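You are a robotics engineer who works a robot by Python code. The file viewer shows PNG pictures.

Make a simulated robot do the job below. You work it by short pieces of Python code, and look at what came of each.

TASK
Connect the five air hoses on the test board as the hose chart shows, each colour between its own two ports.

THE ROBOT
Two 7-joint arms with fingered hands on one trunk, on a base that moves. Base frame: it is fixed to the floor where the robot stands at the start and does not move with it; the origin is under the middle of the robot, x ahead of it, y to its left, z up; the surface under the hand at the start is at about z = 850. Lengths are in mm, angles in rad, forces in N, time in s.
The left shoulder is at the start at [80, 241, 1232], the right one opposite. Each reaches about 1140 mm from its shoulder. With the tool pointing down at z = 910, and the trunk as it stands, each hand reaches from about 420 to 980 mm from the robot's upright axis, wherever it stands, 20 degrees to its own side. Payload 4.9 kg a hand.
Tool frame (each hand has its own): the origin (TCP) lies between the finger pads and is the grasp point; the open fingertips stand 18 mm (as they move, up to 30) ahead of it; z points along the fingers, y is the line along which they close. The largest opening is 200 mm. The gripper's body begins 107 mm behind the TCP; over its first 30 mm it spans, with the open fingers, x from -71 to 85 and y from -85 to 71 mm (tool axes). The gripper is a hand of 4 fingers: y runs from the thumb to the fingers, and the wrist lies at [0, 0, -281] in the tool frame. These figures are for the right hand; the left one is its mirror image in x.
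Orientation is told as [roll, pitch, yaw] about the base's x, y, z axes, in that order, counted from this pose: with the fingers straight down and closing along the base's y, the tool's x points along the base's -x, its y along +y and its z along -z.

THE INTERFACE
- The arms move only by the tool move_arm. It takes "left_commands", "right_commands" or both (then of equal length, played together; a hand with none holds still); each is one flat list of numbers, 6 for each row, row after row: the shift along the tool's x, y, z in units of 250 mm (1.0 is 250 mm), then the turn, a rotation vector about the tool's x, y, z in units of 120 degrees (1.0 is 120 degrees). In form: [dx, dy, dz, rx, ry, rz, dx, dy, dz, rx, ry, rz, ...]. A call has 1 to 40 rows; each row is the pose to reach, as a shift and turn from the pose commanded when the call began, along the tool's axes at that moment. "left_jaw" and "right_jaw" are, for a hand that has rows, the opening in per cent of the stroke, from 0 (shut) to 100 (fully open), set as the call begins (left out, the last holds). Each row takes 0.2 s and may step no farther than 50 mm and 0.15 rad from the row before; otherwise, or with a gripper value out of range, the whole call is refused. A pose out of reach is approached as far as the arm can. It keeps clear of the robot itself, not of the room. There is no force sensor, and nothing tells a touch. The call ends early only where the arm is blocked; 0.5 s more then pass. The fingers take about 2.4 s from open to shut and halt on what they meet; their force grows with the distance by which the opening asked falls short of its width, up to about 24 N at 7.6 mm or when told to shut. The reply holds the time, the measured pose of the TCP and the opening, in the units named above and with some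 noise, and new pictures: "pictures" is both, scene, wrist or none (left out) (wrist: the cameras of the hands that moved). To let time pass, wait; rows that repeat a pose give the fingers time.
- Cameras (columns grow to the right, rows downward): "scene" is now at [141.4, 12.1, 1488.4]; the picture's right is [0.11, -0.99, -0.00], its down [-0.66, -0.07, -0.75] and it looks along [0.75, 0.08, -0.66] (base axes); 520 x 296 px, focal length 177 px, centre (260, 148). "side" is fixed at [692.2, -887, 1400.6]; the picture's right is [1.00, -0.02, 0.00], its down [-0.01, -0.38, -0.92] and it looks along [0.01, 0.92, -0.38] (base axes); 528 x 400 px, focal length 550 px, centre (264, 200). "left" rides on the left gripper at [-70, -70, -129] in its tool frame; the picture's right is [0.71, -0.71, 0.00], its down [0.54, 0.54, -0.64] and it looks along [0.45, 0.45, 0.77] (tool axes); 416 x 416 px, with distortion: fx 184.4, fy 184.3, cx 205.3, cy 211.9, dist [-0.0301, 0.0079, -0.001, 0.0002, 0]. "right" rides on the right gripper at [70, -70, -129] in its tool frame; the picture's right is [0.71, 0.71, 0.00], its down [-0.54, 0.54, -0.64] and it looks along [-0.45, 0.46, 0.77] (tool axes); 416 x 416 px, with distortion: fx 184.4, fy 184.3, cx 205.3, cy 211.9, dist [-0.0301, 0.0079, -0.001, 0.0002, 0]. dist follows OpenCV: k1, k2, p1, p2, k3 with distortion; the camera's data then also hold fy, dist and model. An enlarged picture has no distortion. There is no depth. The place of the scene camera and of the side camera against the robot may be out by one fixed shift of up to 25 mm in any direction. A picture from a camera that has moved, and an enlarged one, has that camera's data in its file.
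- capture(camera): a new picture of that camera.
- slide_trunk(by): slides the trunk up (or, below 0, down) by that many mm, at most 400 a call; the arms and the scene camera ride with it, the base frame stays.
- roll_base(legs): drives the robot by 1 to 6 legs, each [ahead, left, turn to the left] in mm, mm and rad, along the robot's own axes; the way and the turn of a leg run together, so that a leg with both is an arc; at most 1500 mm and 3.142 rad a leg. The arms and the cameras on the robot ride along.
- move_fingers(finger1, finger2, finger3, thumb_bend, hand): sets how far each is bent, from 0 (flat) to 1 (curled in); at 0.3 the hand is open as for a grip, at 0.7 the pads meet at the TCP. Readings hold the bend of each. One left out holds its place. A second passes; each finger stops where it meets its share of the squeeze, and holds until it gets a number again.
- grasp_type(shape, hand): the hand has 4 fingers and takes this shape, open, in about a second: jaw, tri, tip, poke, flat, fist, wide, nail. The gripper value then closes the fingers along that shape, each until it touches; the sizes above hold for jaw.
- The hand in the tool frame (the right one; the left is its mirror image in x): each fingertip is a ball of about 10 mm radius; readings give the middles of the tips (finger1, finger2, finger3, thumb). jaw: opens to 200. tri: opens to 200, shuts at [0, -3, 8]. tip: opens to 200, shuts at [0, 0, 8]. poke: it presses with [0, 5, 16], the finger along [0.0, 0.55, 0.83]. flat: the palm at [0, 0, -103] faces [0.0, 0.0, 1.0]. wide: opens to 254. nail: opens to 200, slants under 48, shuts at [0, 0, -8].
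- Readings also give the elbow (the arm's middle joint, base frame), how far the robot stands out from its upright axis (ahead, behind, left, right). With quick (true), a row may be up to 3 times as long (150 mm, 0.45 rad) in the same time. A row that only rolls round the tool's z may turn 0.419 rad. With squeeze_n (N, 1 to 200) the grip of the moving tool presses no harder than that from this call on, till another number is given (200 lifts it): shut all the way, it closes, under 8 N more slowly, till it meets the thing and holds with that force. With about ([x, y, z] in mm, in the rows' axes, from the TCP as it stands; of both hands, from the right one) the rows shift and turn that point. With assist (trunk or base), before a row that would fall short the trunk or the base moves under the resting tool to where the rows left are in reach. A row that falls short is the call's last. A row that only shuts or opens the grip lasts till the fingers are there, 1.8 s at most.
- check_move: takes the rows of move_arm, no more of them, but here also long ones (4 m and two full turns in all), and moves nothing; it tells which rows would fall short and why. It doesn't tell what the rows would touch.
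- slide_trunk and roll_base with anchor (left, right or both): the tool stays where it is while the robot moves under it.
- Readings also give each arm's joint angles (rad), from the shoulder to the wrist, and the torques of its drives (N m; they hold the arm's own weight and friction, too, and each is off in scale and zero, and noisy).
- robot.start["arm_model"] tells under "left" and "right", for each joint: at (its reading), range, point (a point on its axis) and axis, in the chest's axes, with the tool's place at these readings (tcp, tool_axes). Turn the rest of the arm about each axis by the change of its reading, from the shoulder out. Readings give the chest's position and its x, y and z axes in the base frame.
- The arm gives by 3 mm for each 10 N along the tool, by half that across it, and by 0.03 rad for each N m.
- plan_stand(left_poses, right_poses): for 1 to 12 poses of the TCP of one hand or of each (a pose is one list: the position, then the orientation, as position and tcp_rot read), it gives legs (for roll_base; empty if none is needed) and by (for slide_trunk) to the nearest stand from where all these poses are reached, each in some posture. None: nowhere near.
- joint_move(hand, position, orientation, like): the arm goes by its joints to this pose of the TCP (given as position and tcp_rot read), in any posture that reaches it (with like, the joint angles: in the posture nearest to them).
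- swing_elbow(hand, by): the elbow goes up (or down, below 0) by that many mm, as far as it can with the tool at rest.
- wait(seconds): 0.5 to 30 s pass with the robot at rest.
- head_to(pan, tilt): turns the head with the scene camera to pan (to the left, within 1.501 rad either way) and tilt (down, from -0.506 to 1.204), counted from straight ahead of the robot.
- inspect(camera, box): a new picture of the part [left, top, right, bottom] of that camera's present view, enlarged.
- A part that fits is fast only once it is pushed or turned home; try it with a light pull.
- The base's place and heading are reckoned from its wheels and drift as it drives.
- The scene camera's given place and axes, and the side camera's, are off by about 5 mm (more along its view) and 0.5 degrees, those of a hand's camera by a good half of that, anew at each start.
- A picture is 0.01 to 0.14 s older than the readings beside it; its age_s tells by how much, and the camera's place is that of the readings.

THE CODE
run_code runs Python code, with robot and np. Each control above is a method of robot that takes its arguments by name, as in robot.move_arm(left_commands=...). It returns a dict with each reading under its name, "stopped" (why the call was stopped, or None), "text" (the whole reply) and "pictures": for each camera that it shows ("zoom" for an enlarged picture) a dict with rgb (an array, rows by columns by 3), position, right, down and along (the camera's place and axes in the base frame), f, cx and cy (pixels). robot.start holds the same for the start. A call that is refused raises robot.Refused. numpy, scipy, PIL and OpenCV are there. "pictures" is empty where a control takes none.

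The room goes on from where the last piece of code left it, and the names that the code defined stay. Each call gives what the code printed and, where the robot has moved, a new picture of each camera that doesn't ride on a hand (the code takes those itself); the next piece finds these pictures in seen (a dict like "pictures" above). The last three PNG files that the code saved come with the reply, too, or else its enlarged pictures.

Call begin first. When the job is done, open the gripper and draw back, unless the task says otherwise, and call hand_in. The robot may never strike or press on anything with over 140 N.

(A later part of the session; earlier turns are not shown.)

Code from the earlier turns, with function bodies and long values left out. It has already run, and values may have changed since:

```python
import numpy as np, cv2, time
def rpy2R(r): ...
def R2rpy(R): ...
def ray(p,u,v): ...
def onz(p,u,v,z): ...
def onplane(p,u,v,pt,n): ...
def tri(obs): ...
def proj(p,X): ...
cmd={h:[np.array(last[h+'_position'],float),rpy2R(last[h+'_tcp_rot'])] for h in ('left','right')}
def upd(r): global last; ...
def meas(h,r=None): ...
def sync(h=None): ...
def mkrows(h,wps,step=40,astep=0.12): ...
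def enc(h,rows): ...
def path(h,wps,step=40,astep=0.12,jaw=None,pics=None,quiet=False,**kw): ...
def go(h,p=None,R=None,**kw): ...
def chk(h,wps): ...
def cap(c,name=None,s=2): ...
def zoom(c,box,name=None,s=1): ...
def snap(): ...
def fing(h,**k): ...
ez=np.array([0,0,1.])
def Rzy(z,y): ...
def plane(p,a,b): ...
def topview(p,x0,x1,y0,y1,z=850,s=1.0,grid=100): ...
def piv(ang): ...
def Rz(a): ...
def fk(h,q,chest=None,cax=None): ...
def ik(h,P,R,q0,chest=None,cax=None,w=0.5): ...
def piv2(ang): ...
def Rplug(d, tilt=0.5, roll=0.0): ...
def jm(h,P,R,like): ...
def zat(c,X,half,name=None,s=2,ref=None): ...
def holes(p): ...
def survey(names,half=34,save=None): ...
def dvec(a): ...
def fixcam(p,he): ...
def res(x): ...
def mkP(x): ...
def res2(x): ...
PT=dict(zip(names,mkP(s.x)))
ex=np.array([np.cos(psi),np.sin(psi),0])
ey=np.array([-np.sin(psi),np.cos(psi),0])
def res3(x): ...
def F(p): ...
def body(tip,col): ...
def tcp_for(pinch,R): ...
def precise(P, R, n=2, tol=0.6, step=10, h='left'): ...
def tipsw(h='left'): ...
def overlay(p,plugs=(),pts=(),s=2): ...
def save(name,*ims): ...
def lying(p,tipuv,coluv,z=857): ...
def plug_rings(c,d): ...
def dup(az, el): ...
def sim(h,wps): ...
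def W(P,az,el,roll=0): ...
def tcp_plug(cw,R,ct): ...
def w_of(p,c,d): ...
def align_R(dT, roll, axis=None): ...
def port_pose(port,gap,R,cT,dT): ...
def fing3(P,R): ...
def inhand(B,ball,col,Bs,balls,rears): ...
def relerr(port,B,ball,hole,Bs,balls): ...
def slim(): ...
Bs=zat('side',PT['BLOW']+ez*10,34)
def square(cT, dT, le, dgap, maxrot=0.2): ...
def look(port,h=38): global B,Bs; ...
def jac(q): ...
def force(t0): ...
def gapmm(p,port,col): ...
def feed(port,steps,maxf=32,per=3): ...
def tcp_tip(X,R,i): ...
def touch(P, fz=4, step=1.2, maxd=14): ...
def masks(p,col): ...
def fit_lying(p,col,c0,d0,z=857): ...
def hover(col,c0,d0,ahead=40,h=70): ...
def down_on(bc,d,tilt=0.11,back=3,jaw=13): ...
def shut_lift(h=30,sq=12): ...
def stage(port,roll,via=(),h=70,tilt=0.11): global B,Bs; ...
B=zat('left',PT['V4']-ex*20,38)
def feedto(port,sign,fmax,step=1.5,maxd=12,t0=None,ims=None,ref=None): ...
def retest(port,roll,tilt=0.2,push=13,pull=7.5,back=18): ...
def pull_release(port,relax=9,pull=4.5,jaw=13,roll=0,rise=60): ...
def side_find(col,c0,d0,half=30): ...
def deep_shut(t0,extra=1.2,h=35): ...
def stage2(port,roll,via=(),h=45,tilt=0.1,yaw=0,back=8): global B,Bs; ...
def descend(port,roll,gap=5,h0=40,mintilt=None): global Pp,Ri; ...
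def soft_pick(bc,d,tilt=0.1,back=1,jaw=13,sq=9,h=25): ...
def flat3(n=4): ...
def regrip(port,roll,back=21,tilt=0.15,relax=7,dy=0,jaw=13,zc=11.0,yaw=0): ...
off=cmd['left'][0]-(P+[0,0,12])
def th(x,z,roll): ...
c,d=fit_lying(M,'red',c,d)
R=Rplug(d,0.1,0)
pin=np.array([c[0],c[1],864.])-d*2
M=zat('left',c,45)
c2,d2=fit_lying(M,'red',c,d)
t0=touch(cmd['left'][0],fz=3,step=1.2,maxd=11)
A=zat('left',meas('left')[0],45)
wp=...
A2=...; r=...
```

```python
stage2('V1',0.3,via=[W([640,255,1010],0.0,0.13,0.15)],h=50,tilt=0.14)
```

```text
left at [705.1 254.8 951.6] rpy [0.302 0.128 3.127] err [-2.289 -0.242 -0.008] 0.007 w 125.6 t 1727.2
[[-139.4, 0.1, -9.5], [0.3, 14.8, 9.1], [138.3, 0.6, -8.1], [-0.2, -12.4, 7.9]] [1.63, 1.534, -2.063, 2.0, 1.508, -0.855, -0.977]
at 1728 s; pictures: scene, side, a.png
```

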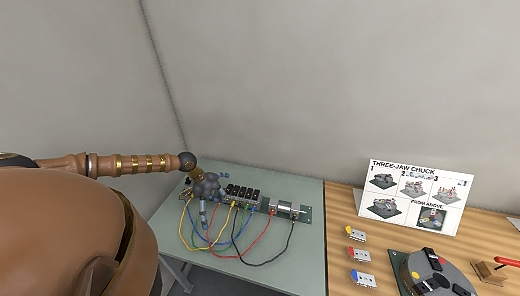

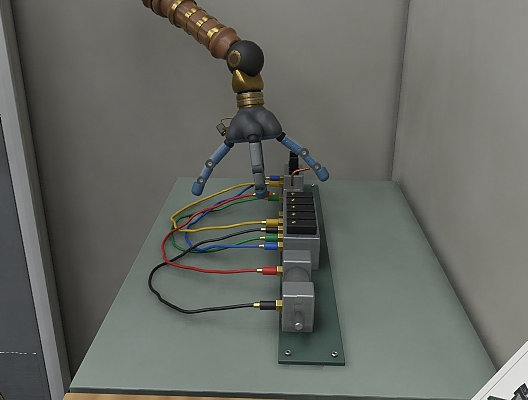

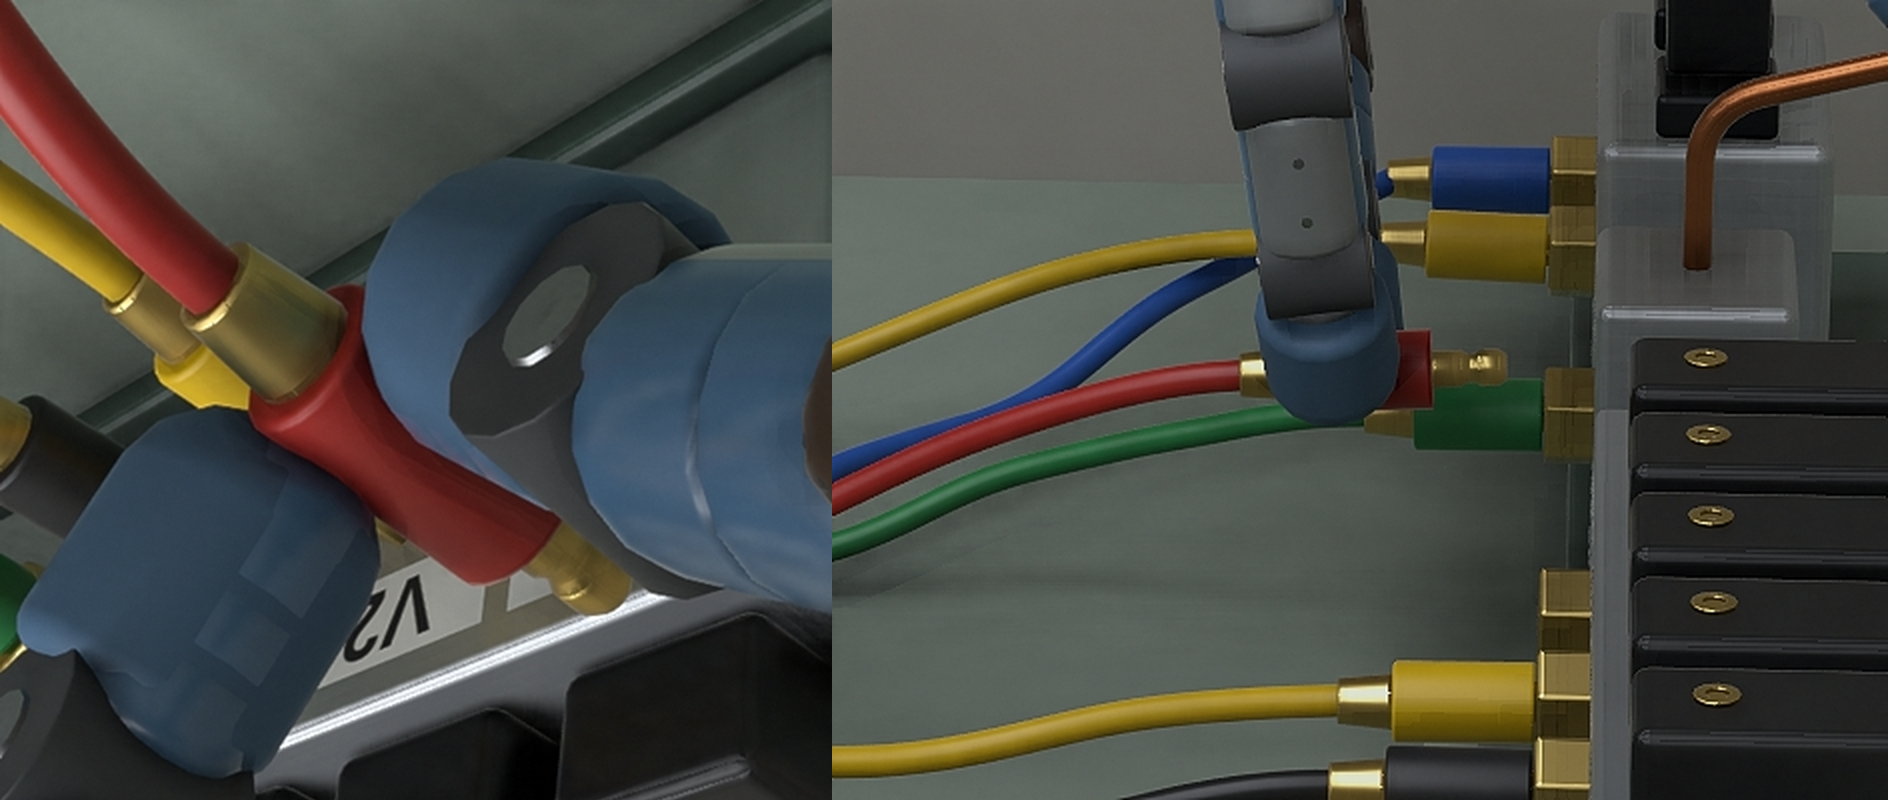

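```python
cT,dT=inhand(B,(594,577),(213,282),Bs,(659,367),(409,374))
descend('V1',0.3,gap=3.5,mintilt=0.13)
```

```text
in hand c [ 6.53  -0.576 16.492] d [0.995 0.022 0.093] miss [0.2, 0.2] world d (board) [ 0.999 -0.003  0.045] plane angle 67.0
tilt 0.094 0.13 f3 [[ 751.513  270.488 1008.279]
 [ 799.456  259.061  977.443]
 [ 843.493  242.288  931.055]]
F [ 0.1  0.1 -0.1] [[-139.4, 0.1, -9.5], [0.3, 14.8, 9.1], [138.3, 0.6, -8.1], [-0.2, -12.4, 7.9]]
precise err [0.226 0.223 1.115] [0.002 0.003 0.002]
F [ 0.4 -0.6 -1.6]
at 1733 s; pictures: scene, side, a.png
```

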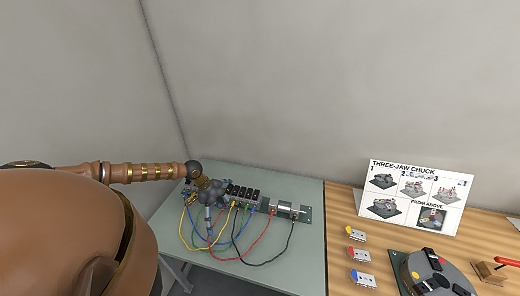

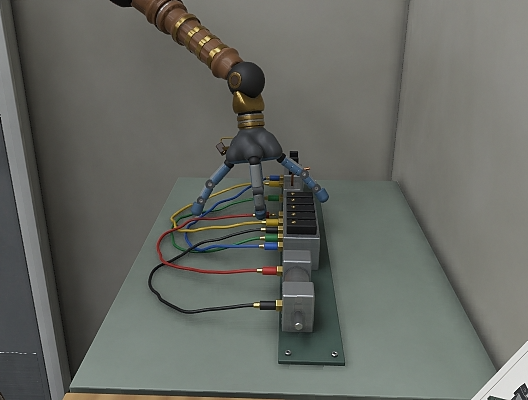

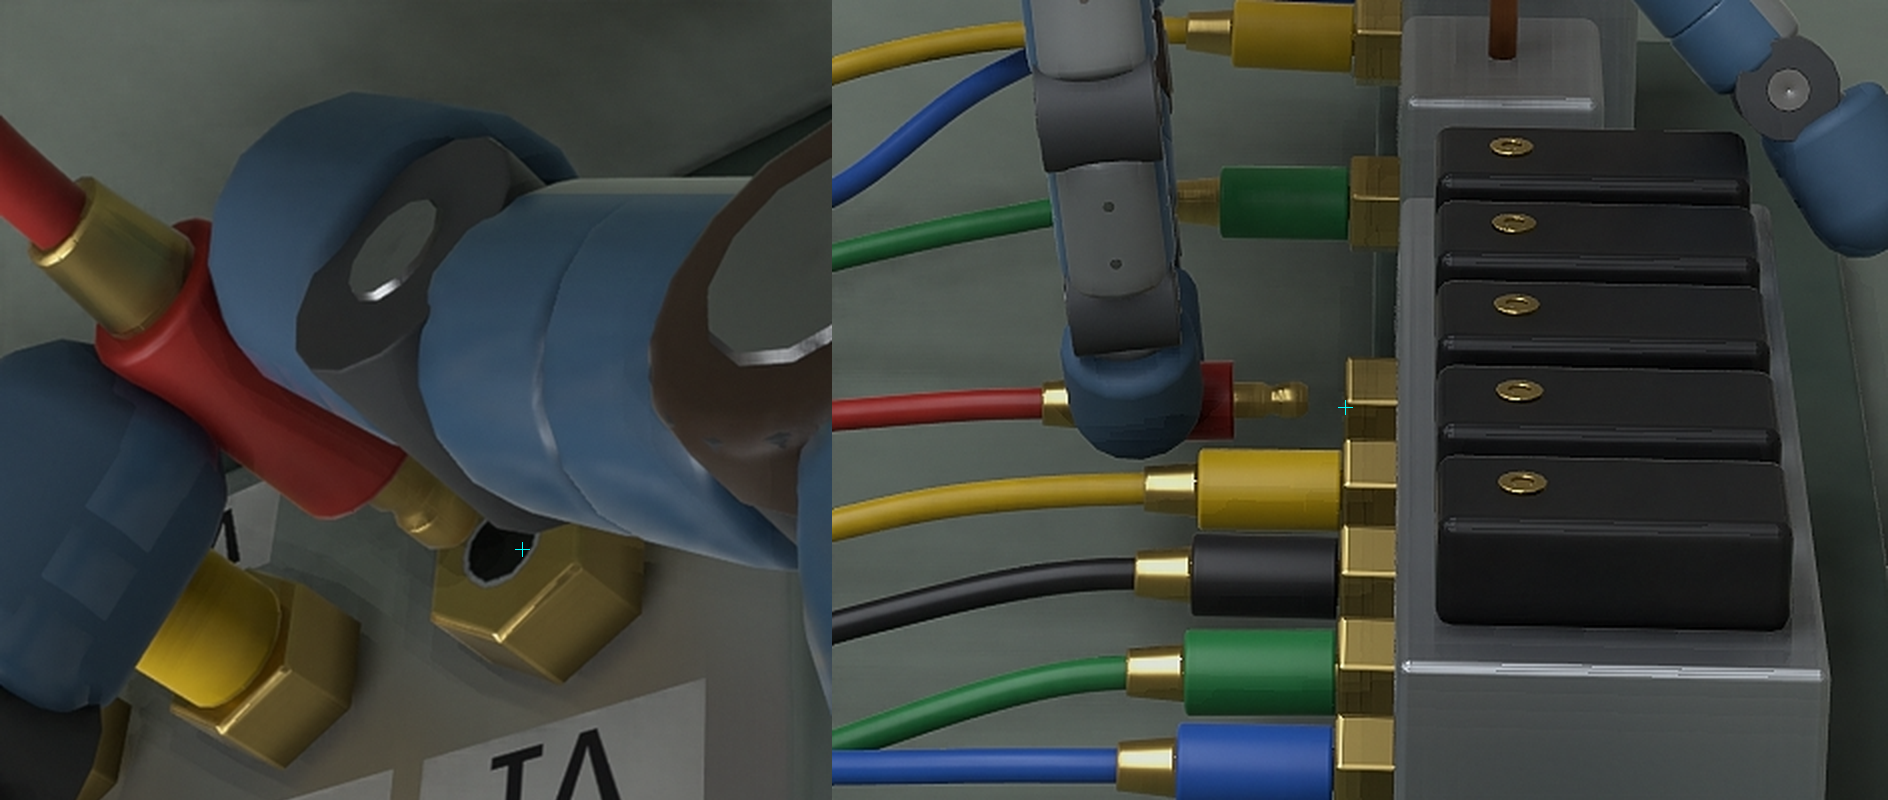

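```python
le,gap=relerr('V1',B,(441,513),(501,548),Bs,(459,399));print(le,gap)
```

```text
hole [745.139 233.053 893.283] [0.8, 0.8] ball [735.239 234.079 894.628] [0.4, 0.4] ball-hole lateral (y,z) [0.686 1.486] gap 6.6
[0.041 0.685 1.486] 6.64331628231004
at 1733 s; pictures: none, as the robot has not moved
```

```python
square(cT,dT,le,gap-0.6,maxrot=0.015)
feed('V1',[2.5,5,8,11,13,15],maxf=8)
```

```text
turn 0.035
2.5 moved [3.2 0.1 0.4] F [ 0.2 -0.3 -0.6] [0.3, 14.8, 9.1] [-0.2, -12.4, 7.9]
5 moved [ 3.5  0.1 -0.1] F [ 2.9 -0.9 -0.2] [0.3, 14.8, 9.1] [-0.2, -12.4, 7.9]
8 moved [6.  1.2 0.9] F [ 5.4 -1.4  0.1] [-1.2, 15.0, 9.0] [-0.2, -12.4, 7.9]
11 moved [9.7 0.9 2. ] F [ 5.4 -1.2  0.2] [-1.2, 15.0, 9.0] [-0.2, -12.4, 7.9]
13 moved [11.6  1.1  0.9] F [ 7.  -1.4  0.3] [-2.1, 15.4, 8.8] [-0.2, -12.4, 7.9]
15 moved [12.1  0.5  1. ] F [ 7.9 -2.  -0.7] [-3.3, 15.0, 9.8] [-0.2, -12.4, 7.9]
at 1742 s; pictures: scene, side, b.png, a.png
```

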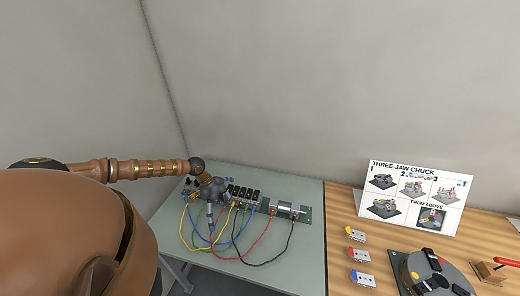

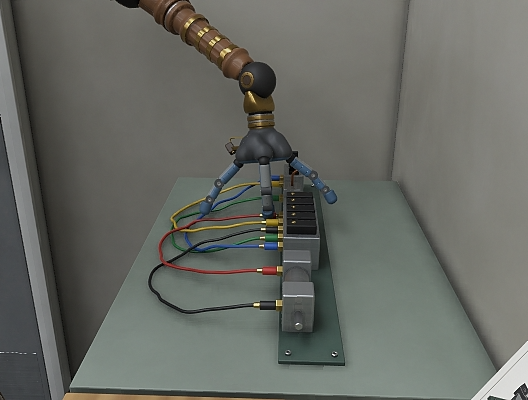

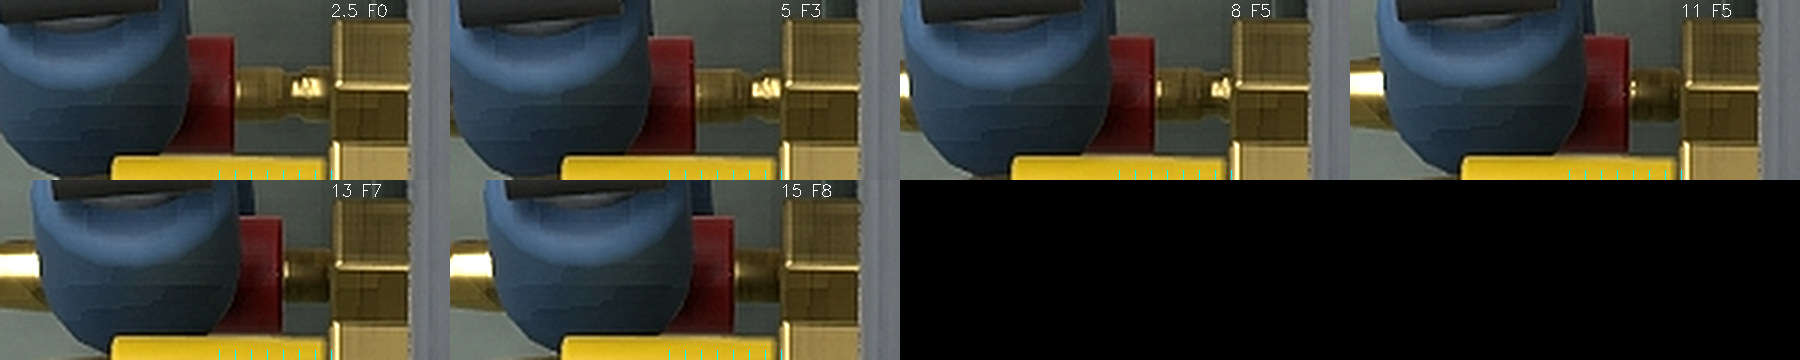

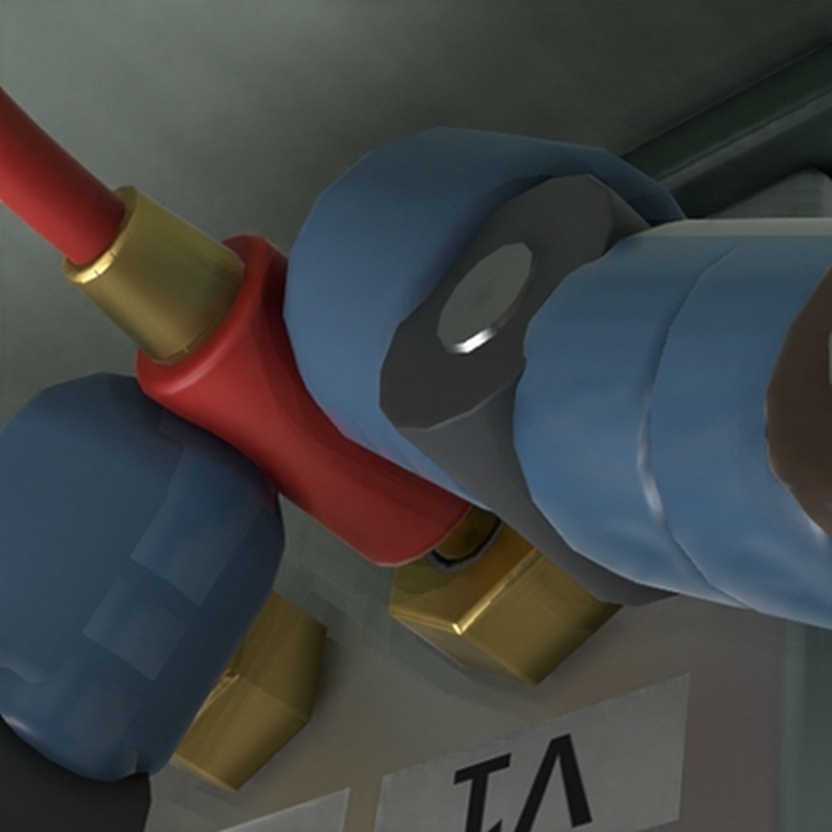

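```python
regrip('V1',0.3,back=21,tilt=0.16,relax=4.5,jaw=10,zc=11,yaw=0.1,dy=-1)
feed('V1',[3,6,8,10,12,14,16],maxf=21)
```

```text
precise err [0.211 0.59  0.137] [-0.002  0.001  0.003]
{'finger1': 0.0, 'finger3': 0.0} [[-138.9, -0.5, -10.0], [-0.3, 14.6, 7.5], [140.2, -0.7, -8.7], [-0.1, -13.2, 6.8]] [0.1, 0.68, 0.0, 0.67] 125.3
3 moved [ 0.3  0.5 -0.3] F [ 6.1 -0.6  0.2] [-0.9, 14.9, 6.8] [-0.1, -13.2, 6.8]
6 moved [ 2.4  0.3 -0.7] F [11.5 -2.1  0.4] [-1.6, 13.5, 6.8] [-0.1, -13.2, 6.8]
8 moved [ 3.5  1.5 -1.1] F [13.8 -1.9  0.5] [-3.0, 13.8, 6.7] [-0.1, -13.2, 6.8]
10 moved [ 5.2  0.8 -0.8] F [14.8 -1.3  0.4] [-3.9, 15.1, 6.8] [-0.1, -13.2, 6.8]
12 moved [ 7.1  1.1 -0.8] F [15.9 -1.  -0.2] [-6.3, 14.1, 6.9] [-0.1, -13.2, 6.8]
14 moved [ 8.7  1.2 -1.6] F [16.7 -0.8  0.3] [-7.1, 14.1, 7.4] [-0.1, -13.2, 6.8]
16 moved [ 8.8  1.2 -0.8] F [18.4 -1.3 -0.2] [-7.9, 12.7, 6.0] [-0.1, -13.2, 6.8]
at 1760 s; pictures: scene, side, c.png, b.png, a.png
```

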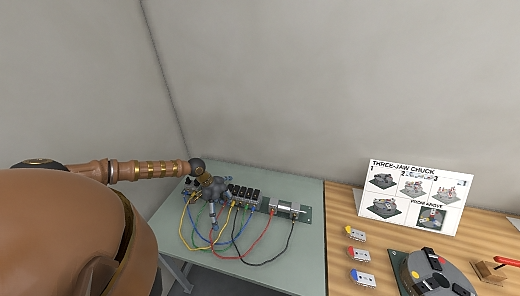

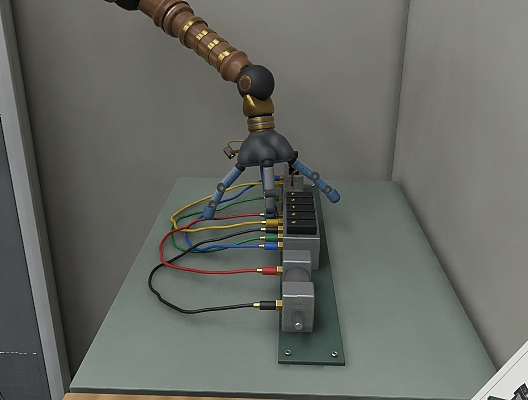

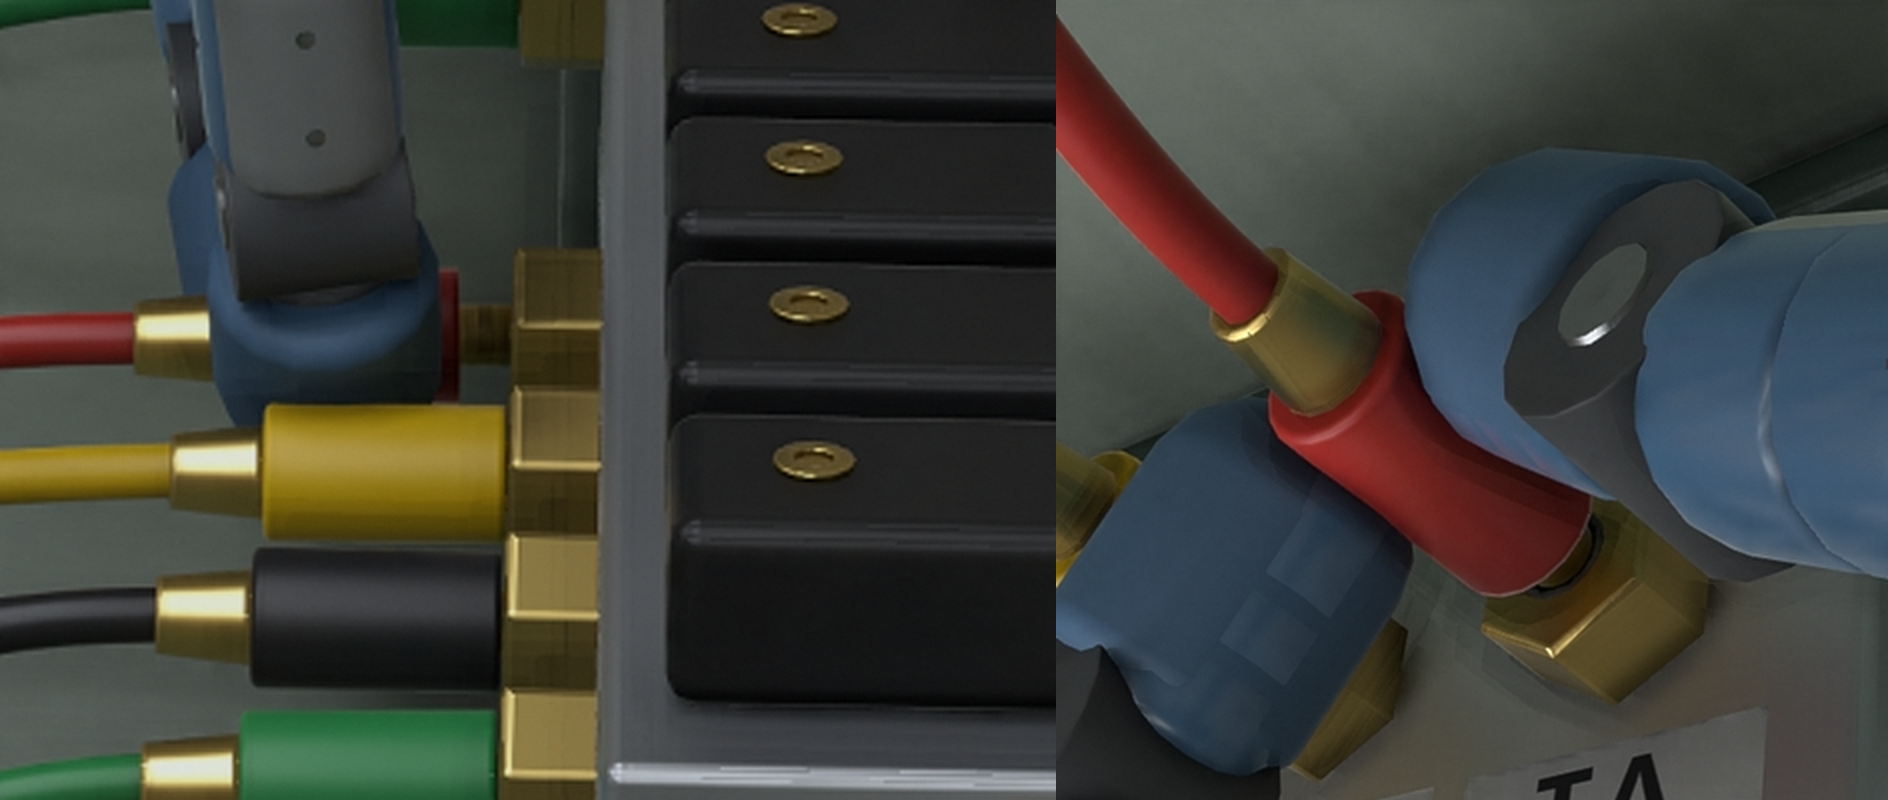

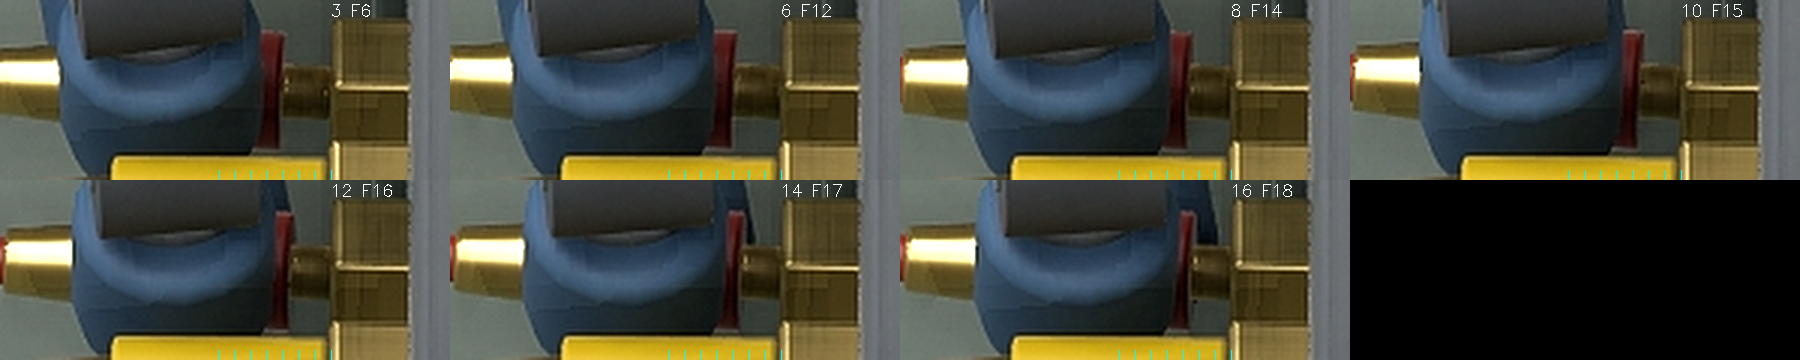

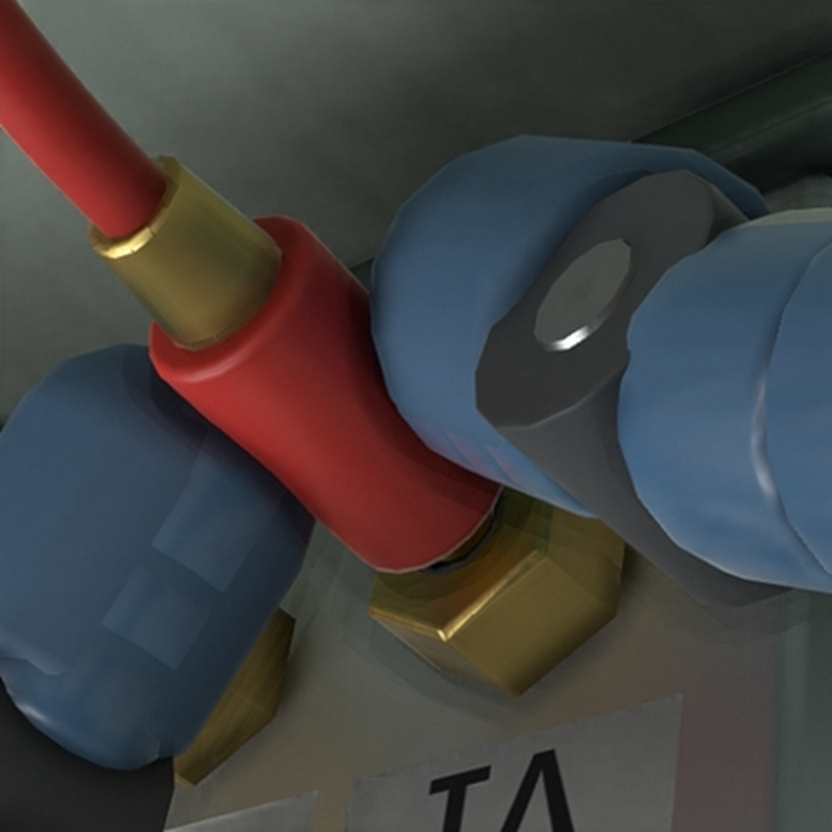

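```python
regrip('V1',0.3,back=20,tilt=0.16,relax=11,jaw=10,zc=11,yaw=0.12,dy=-1)
feed('V1',[4,7,10,12,14,16,18],maxf=23)
```

```text
precise err [0.113 0.35  1.837] [-0.005  0.003 -0.003]
{'finger1': 0.0, 'finger3': 0.0} [[-145.1, -0.5, -11.3], [-1.3, 14.0, 8.1], [144.1, 0.1, -11.4], [-0.6, -13.6, 8.6]] [0.0, 0.69, 0.0, 0.68] 131.7
4 moved [ 1.2 -0.  -2.5] F [ 7.3 -0.7 -0. ] [-1.3, 14.0, 8.1] [-0.6, -13.6, 8.6]
7 moved [ 3.1  0.2 -1.3] F [11.8 -2.2  0.3] [-3.1, 13.6, 8.0] [-0.6, -13.6, 8.6]
10 moved [ 6.   0.4 -0.8] F [14.1 -2.4 -1.2] [-4.6, 13.2, 6.4] [-0.6, -13.6, 8.6]
12 moved [ 8.3  0.7 -1.4] F [15.2 -1.9 -1.3] [-7.0, 12.6, 7.2] [-0.6, -13.6, 8.6]
14 moved [ 9.3 -0.1 -1.7] F [16.4 -2.7 -0.3] [-7.9, 13.4, 6.7] [-0.6, -13.6, 8.6]
16 moved [10.6  1.1 -0.8] F [16.1 -2.  -0.4] [-10.1, 12.6, 6.3] [-0.6, -13.6, 8.6]
18 moved [13.1  0.5 -2.1] F [18.3 -2.6 -0.7] [-10.8, 11.7, 6.2] [-0.6, -13.6, 8.6]
at 1777 s; pictures: scene, side, c.png, b.png, a.png
```

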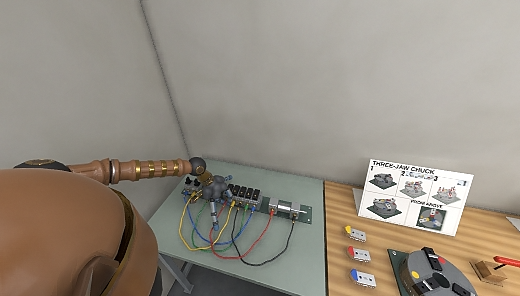

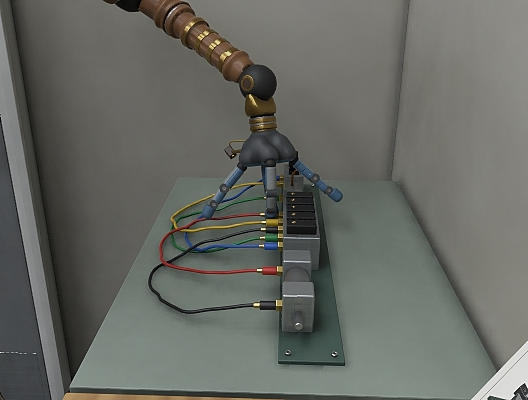

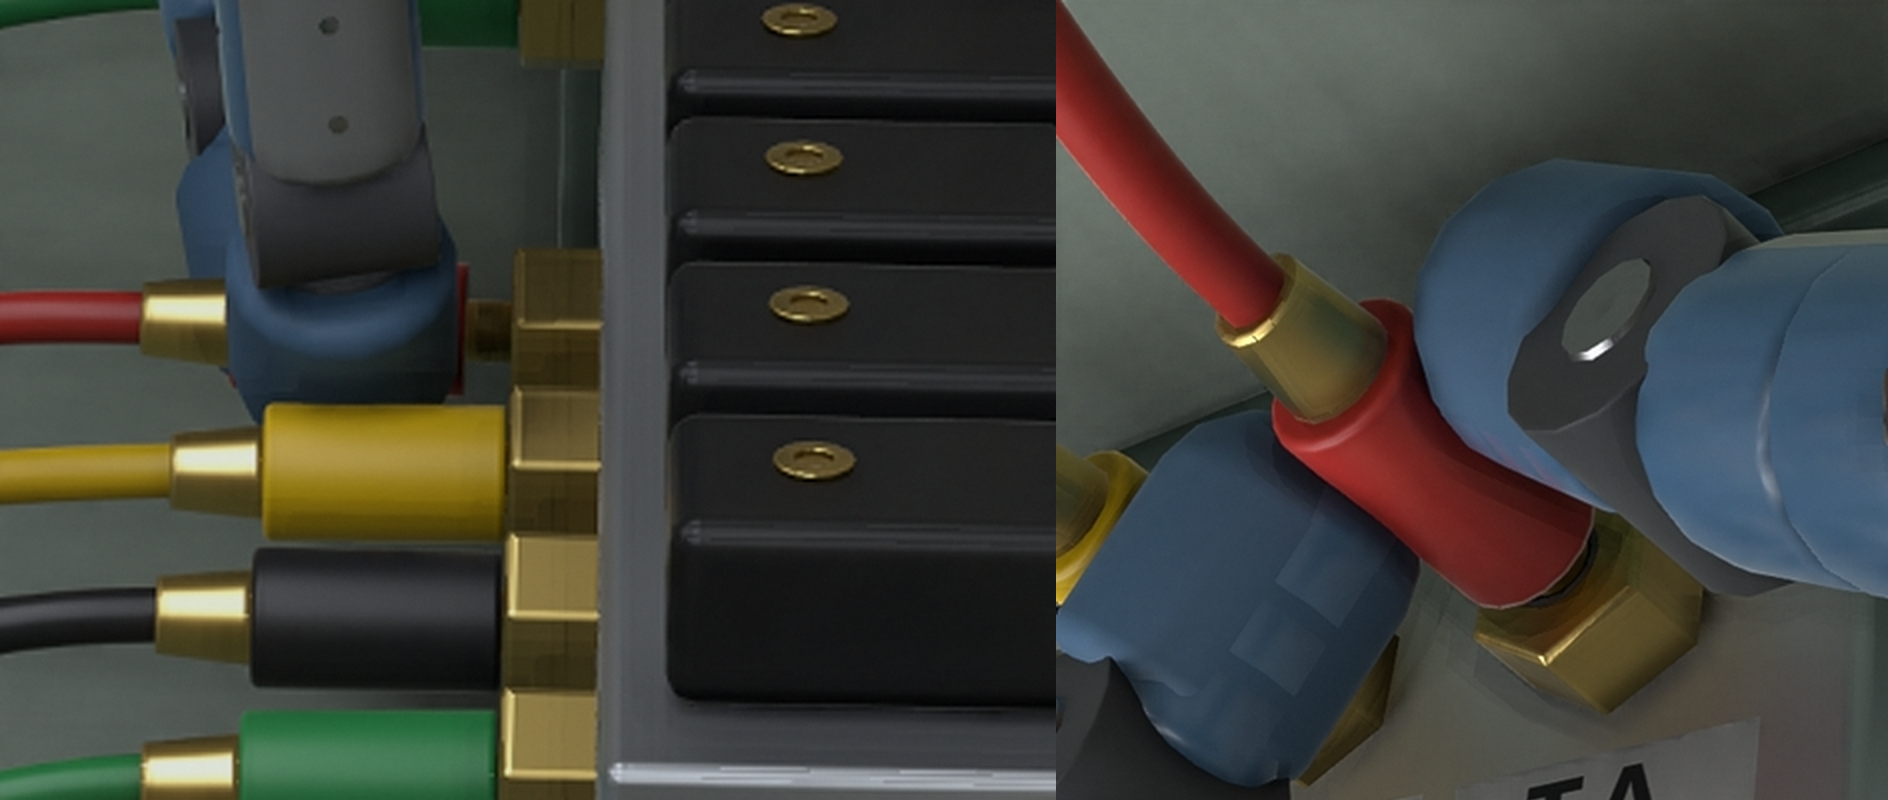

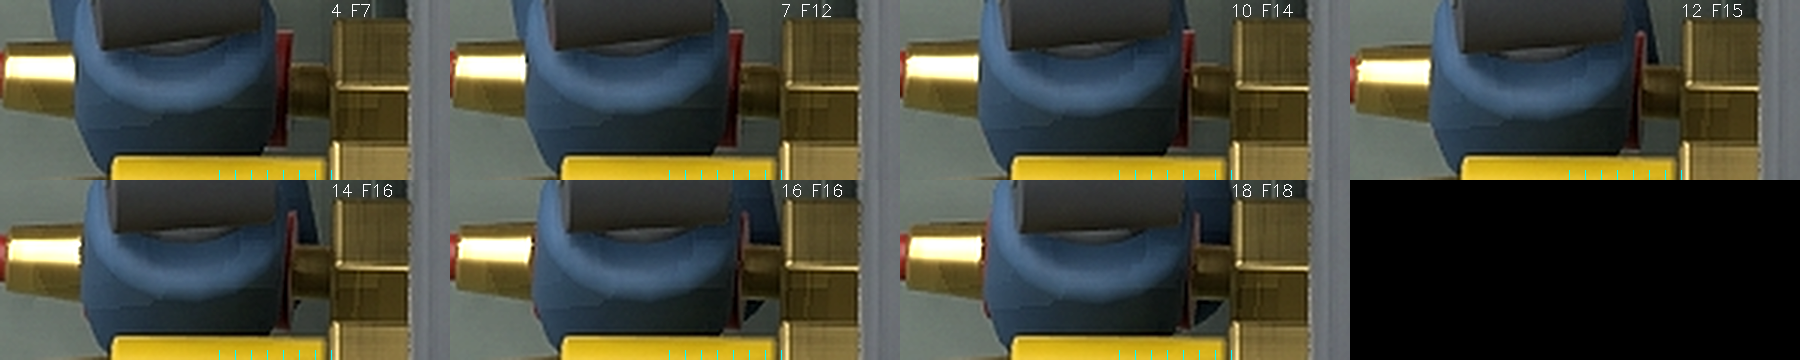

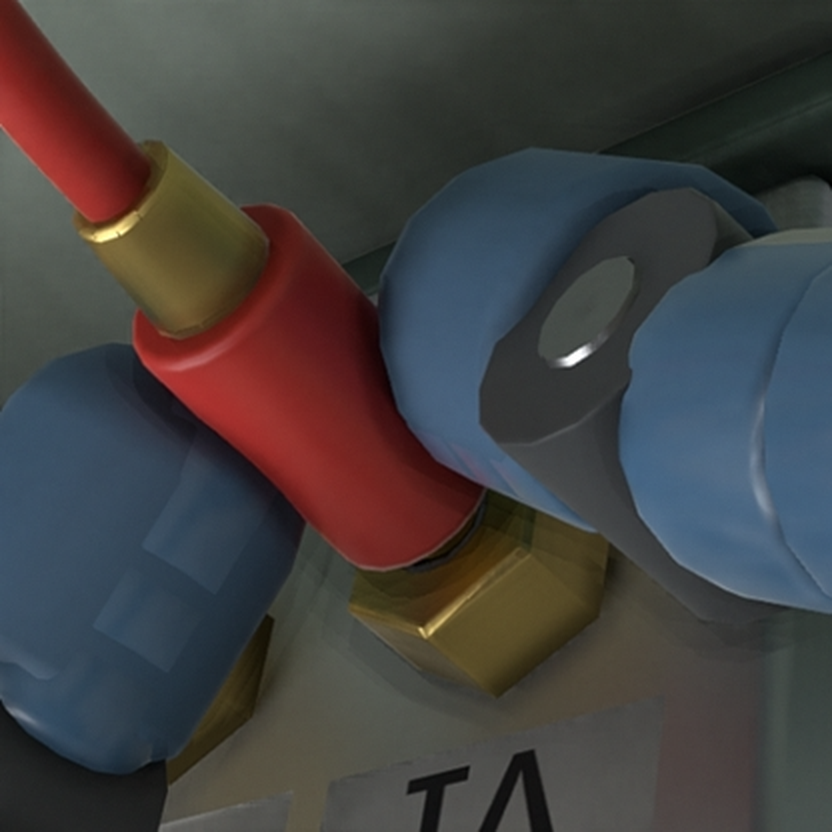

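```python
regrip('V1',0.3,back=26,tilt=0.18,relax=13,jaw=10,zc=11,yaw=0.1,dy=-1.5)
feed('V1',[4,7,10,12,14,16,18],maxf=24)
```

```text
precise err [-0.251  0.185  0.272] [0.001 0.01  0.004]
{'finger1': 0.0, 'finger3': 0.0} [[-140.1, -0.3, -11.1], [-0.4, 12.7, 7.8], [140.1, 0.5, -10.1], [0.5, -14.6, 8.1]] [0.04, 0.69, 0.01, 0.68] 126.6
4 moved [ 1.2  0.2 -1.4] F [ 9.4 -1.9  0.1] [-1.0, 13.3, 7.6] [0.5, -14.6, 8.1]
7 moved [ 2.4 -0.2 -1. ] F [14.8 -2.7 -1.1] [-1.9, 13.2, 7.7] [0.5, -14.6, 8.1]
10 moved [ 4.6 -0.  -1.6] F [14.5 -2.  -0.3] [-3.8, 13.0, 6.6] [0.5, -14.6, 8.1]
12 moved [ 6.3  0.3 -2.3] F [16.8 -2.   0.1] [-4.7, 11.8, 6.4] [0.5, -14.6, 8.1]
14 moved [ 6.6 -0.1 -1.8] F [17.8 -2.2  0.6] [-6.5, 11.8, 6.9] [0.9, -14.8, 7.9]
16 moved [ 9.4 -0.5 -1.1] F [18.8 -2.3 -0. ] [-6.9, 12.3, 7.8] [-0.1, -13.2, 8.7]
18 moved [10.6  0.4 -1.3] F [20.5 -2.4  0.1] [-8.5, 11.6, 5.9] [-0.1, -13.2, 8.7]
at 1795 s; pictures: scene, side, c.png, b.png, a.png
```

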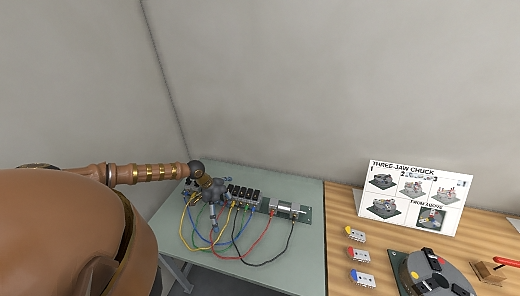

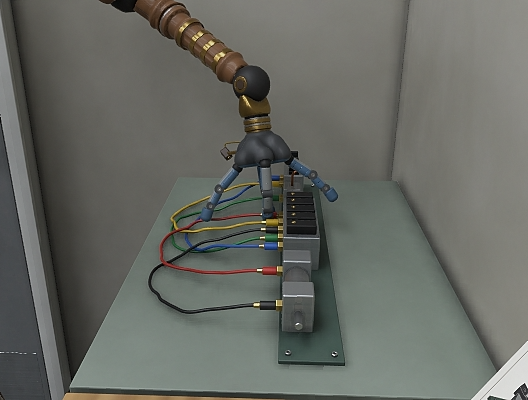

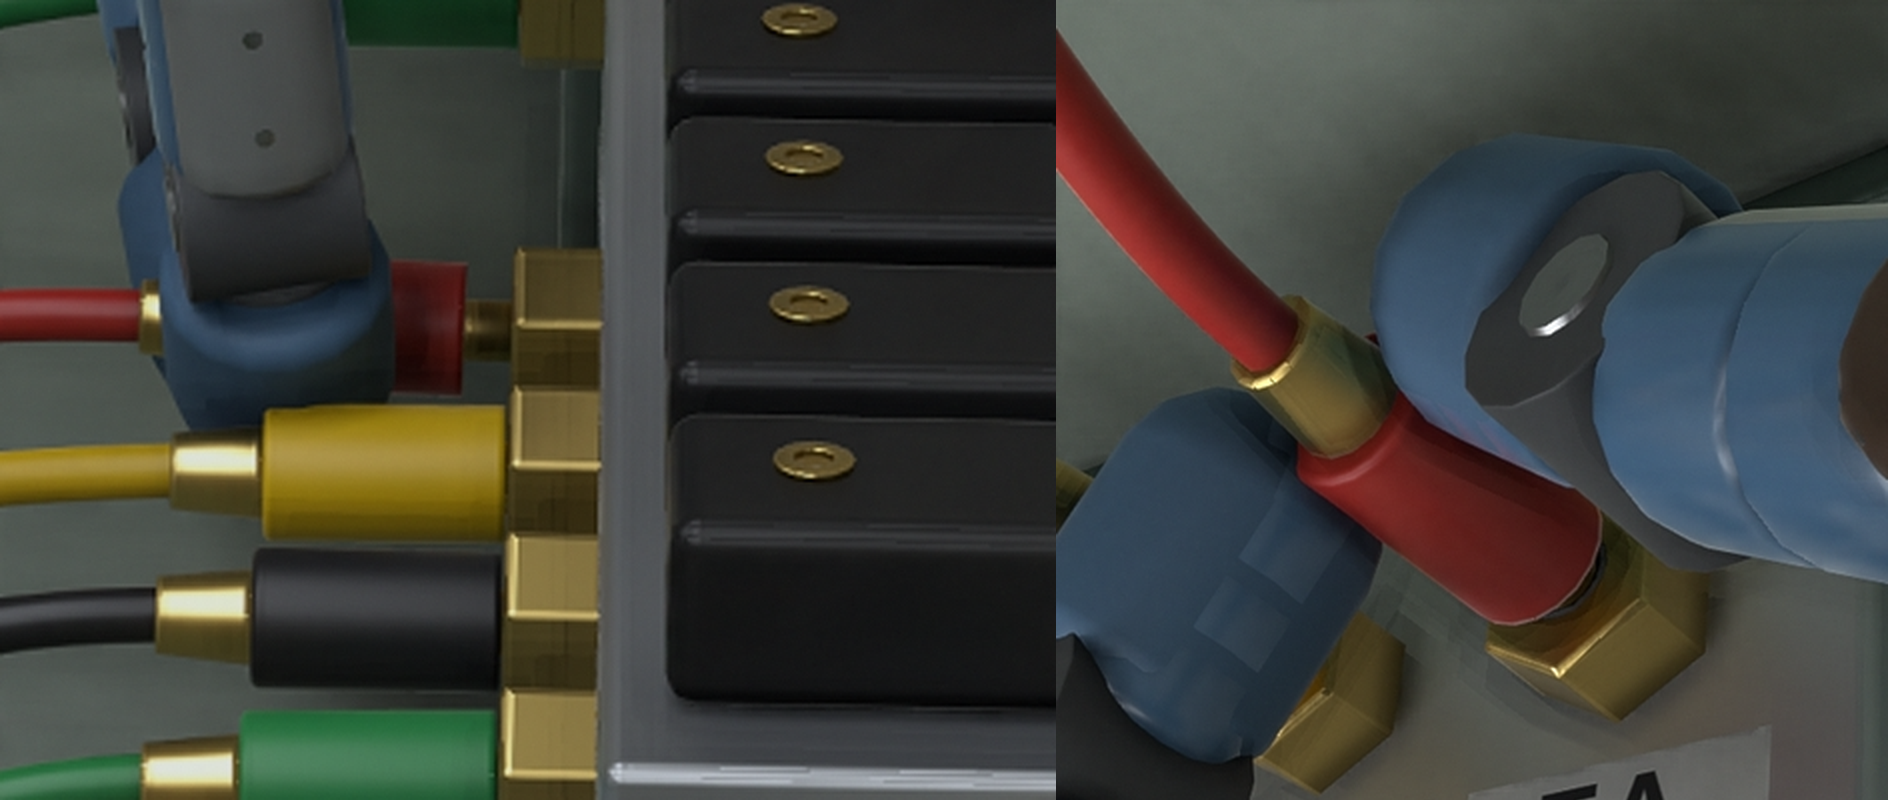

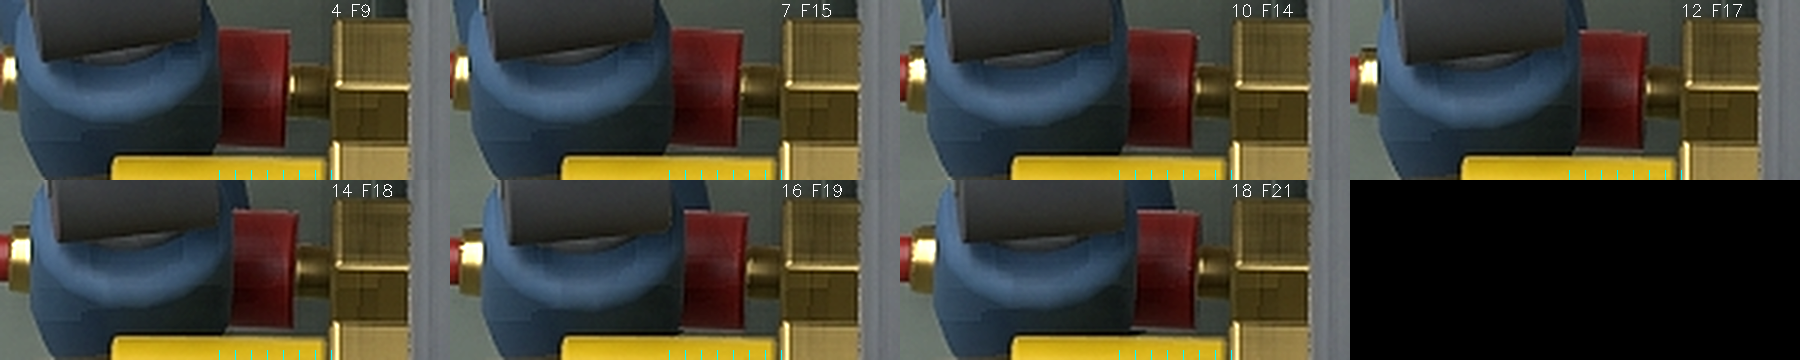

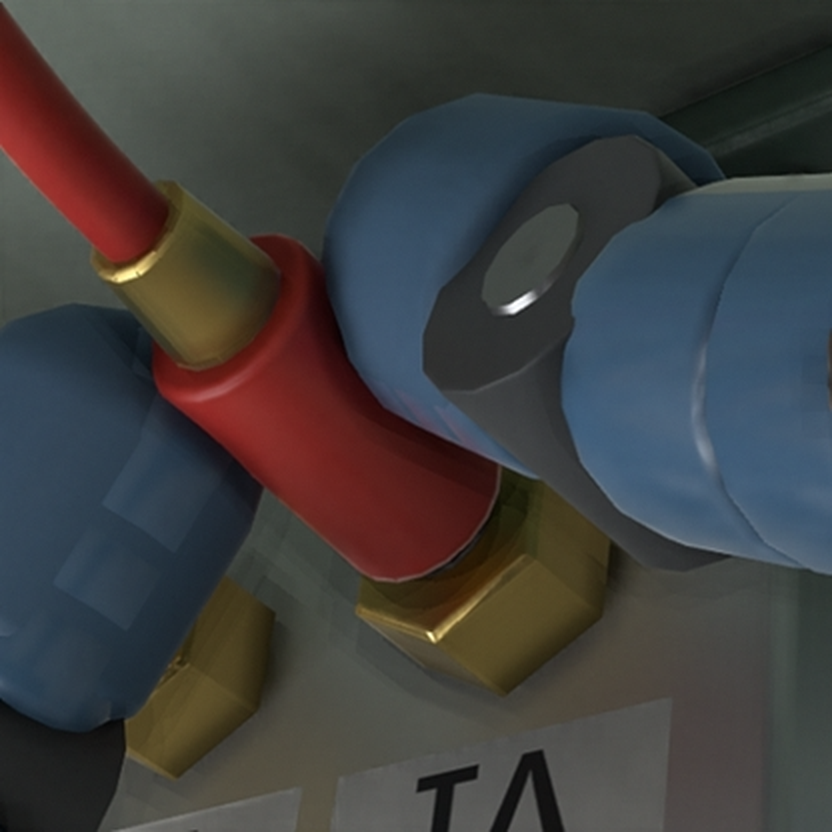

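```python
feed('V1',[1.5,3,4.5,6],maxf=6)
```

```text
1.5 moved [ 1.9 -0.6  0.1] F [0.3 0.1 0.1] [-9.6, 12.3, 6.2] [-0.1, -13.2, 8.7]
3 moved [ 3.4 -0.7 -0.5] F [ 1.7  0.4 -0.5] [-11.3, 10.5, 5.5] [-0.1, -13.2, 8.7]
4.5 moved [ 3.3 -0.6 -0.2] F [2.  0.3 0.4] [-12.3, 11.2, 6.0] [-0.1, -13.2, 8.7]
6 moved [ 4.5 -0.5  0.5] F [ 2.5  1.5 -0.2] [-13.0, 10.8, 6.2] [-0.1, -13.2, 8.7]
at 1800 s; pictures: scene, side, b.png, a.png
```

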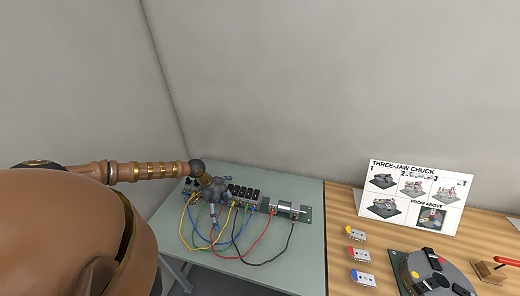

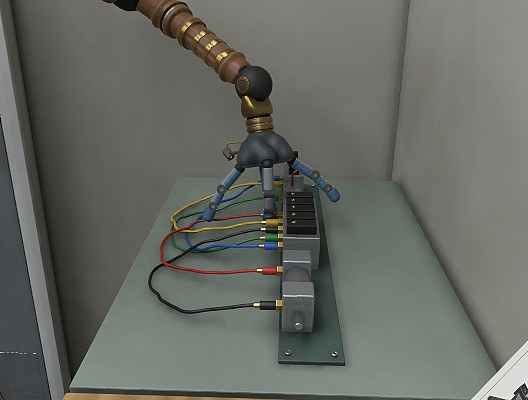

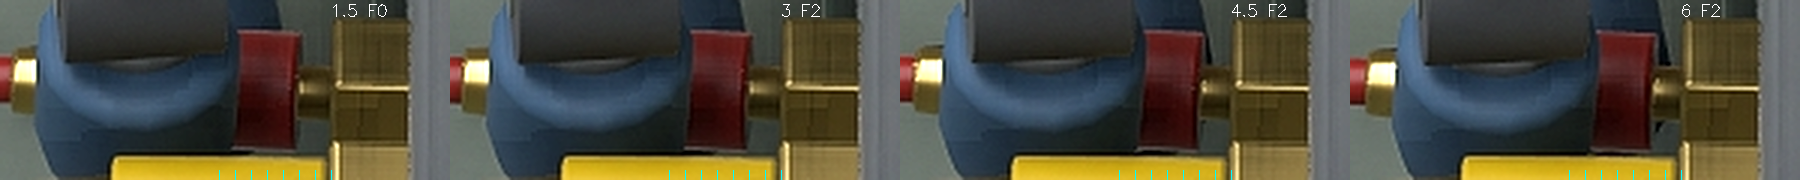

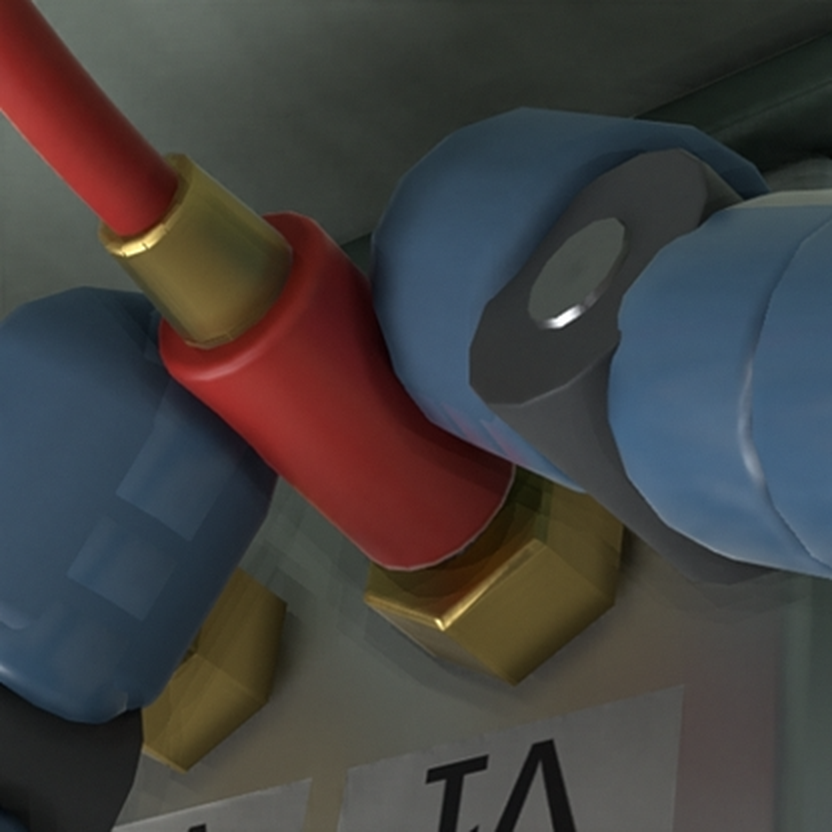

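```python
r=go('left',cmd['left'][0]-ex*15,step=3,quiet=True)
r=go('left',jaw=10,quiet=True);r=upd(robot.wait(seconds=0.5))
R=Rplug(ex,0.16,0.3);up=-R[:,2]
r=go('left',cmd['left'][0]+up*35,step=8,quiet=True)
r=go('left',PT['V1']+ex*25+[0,0,85],Rplug(ex,0.1,0.1),step=10,quiet=True);r=upd(robot.wait(seconds=0.5))
B=zat('left',PT['V1']-ex*15-ey*15,45);Bs=zat('side',PT['V1']-ex*10,17)
axis=[PT['V1']-ey*1.4-ex*k for k in (0,15,30,40)]
save('a.png',overlay(B,[],axis),overlay(Bs,[],axis))
```

```text
at 1807 s; pictures: scene, side, a.png
```

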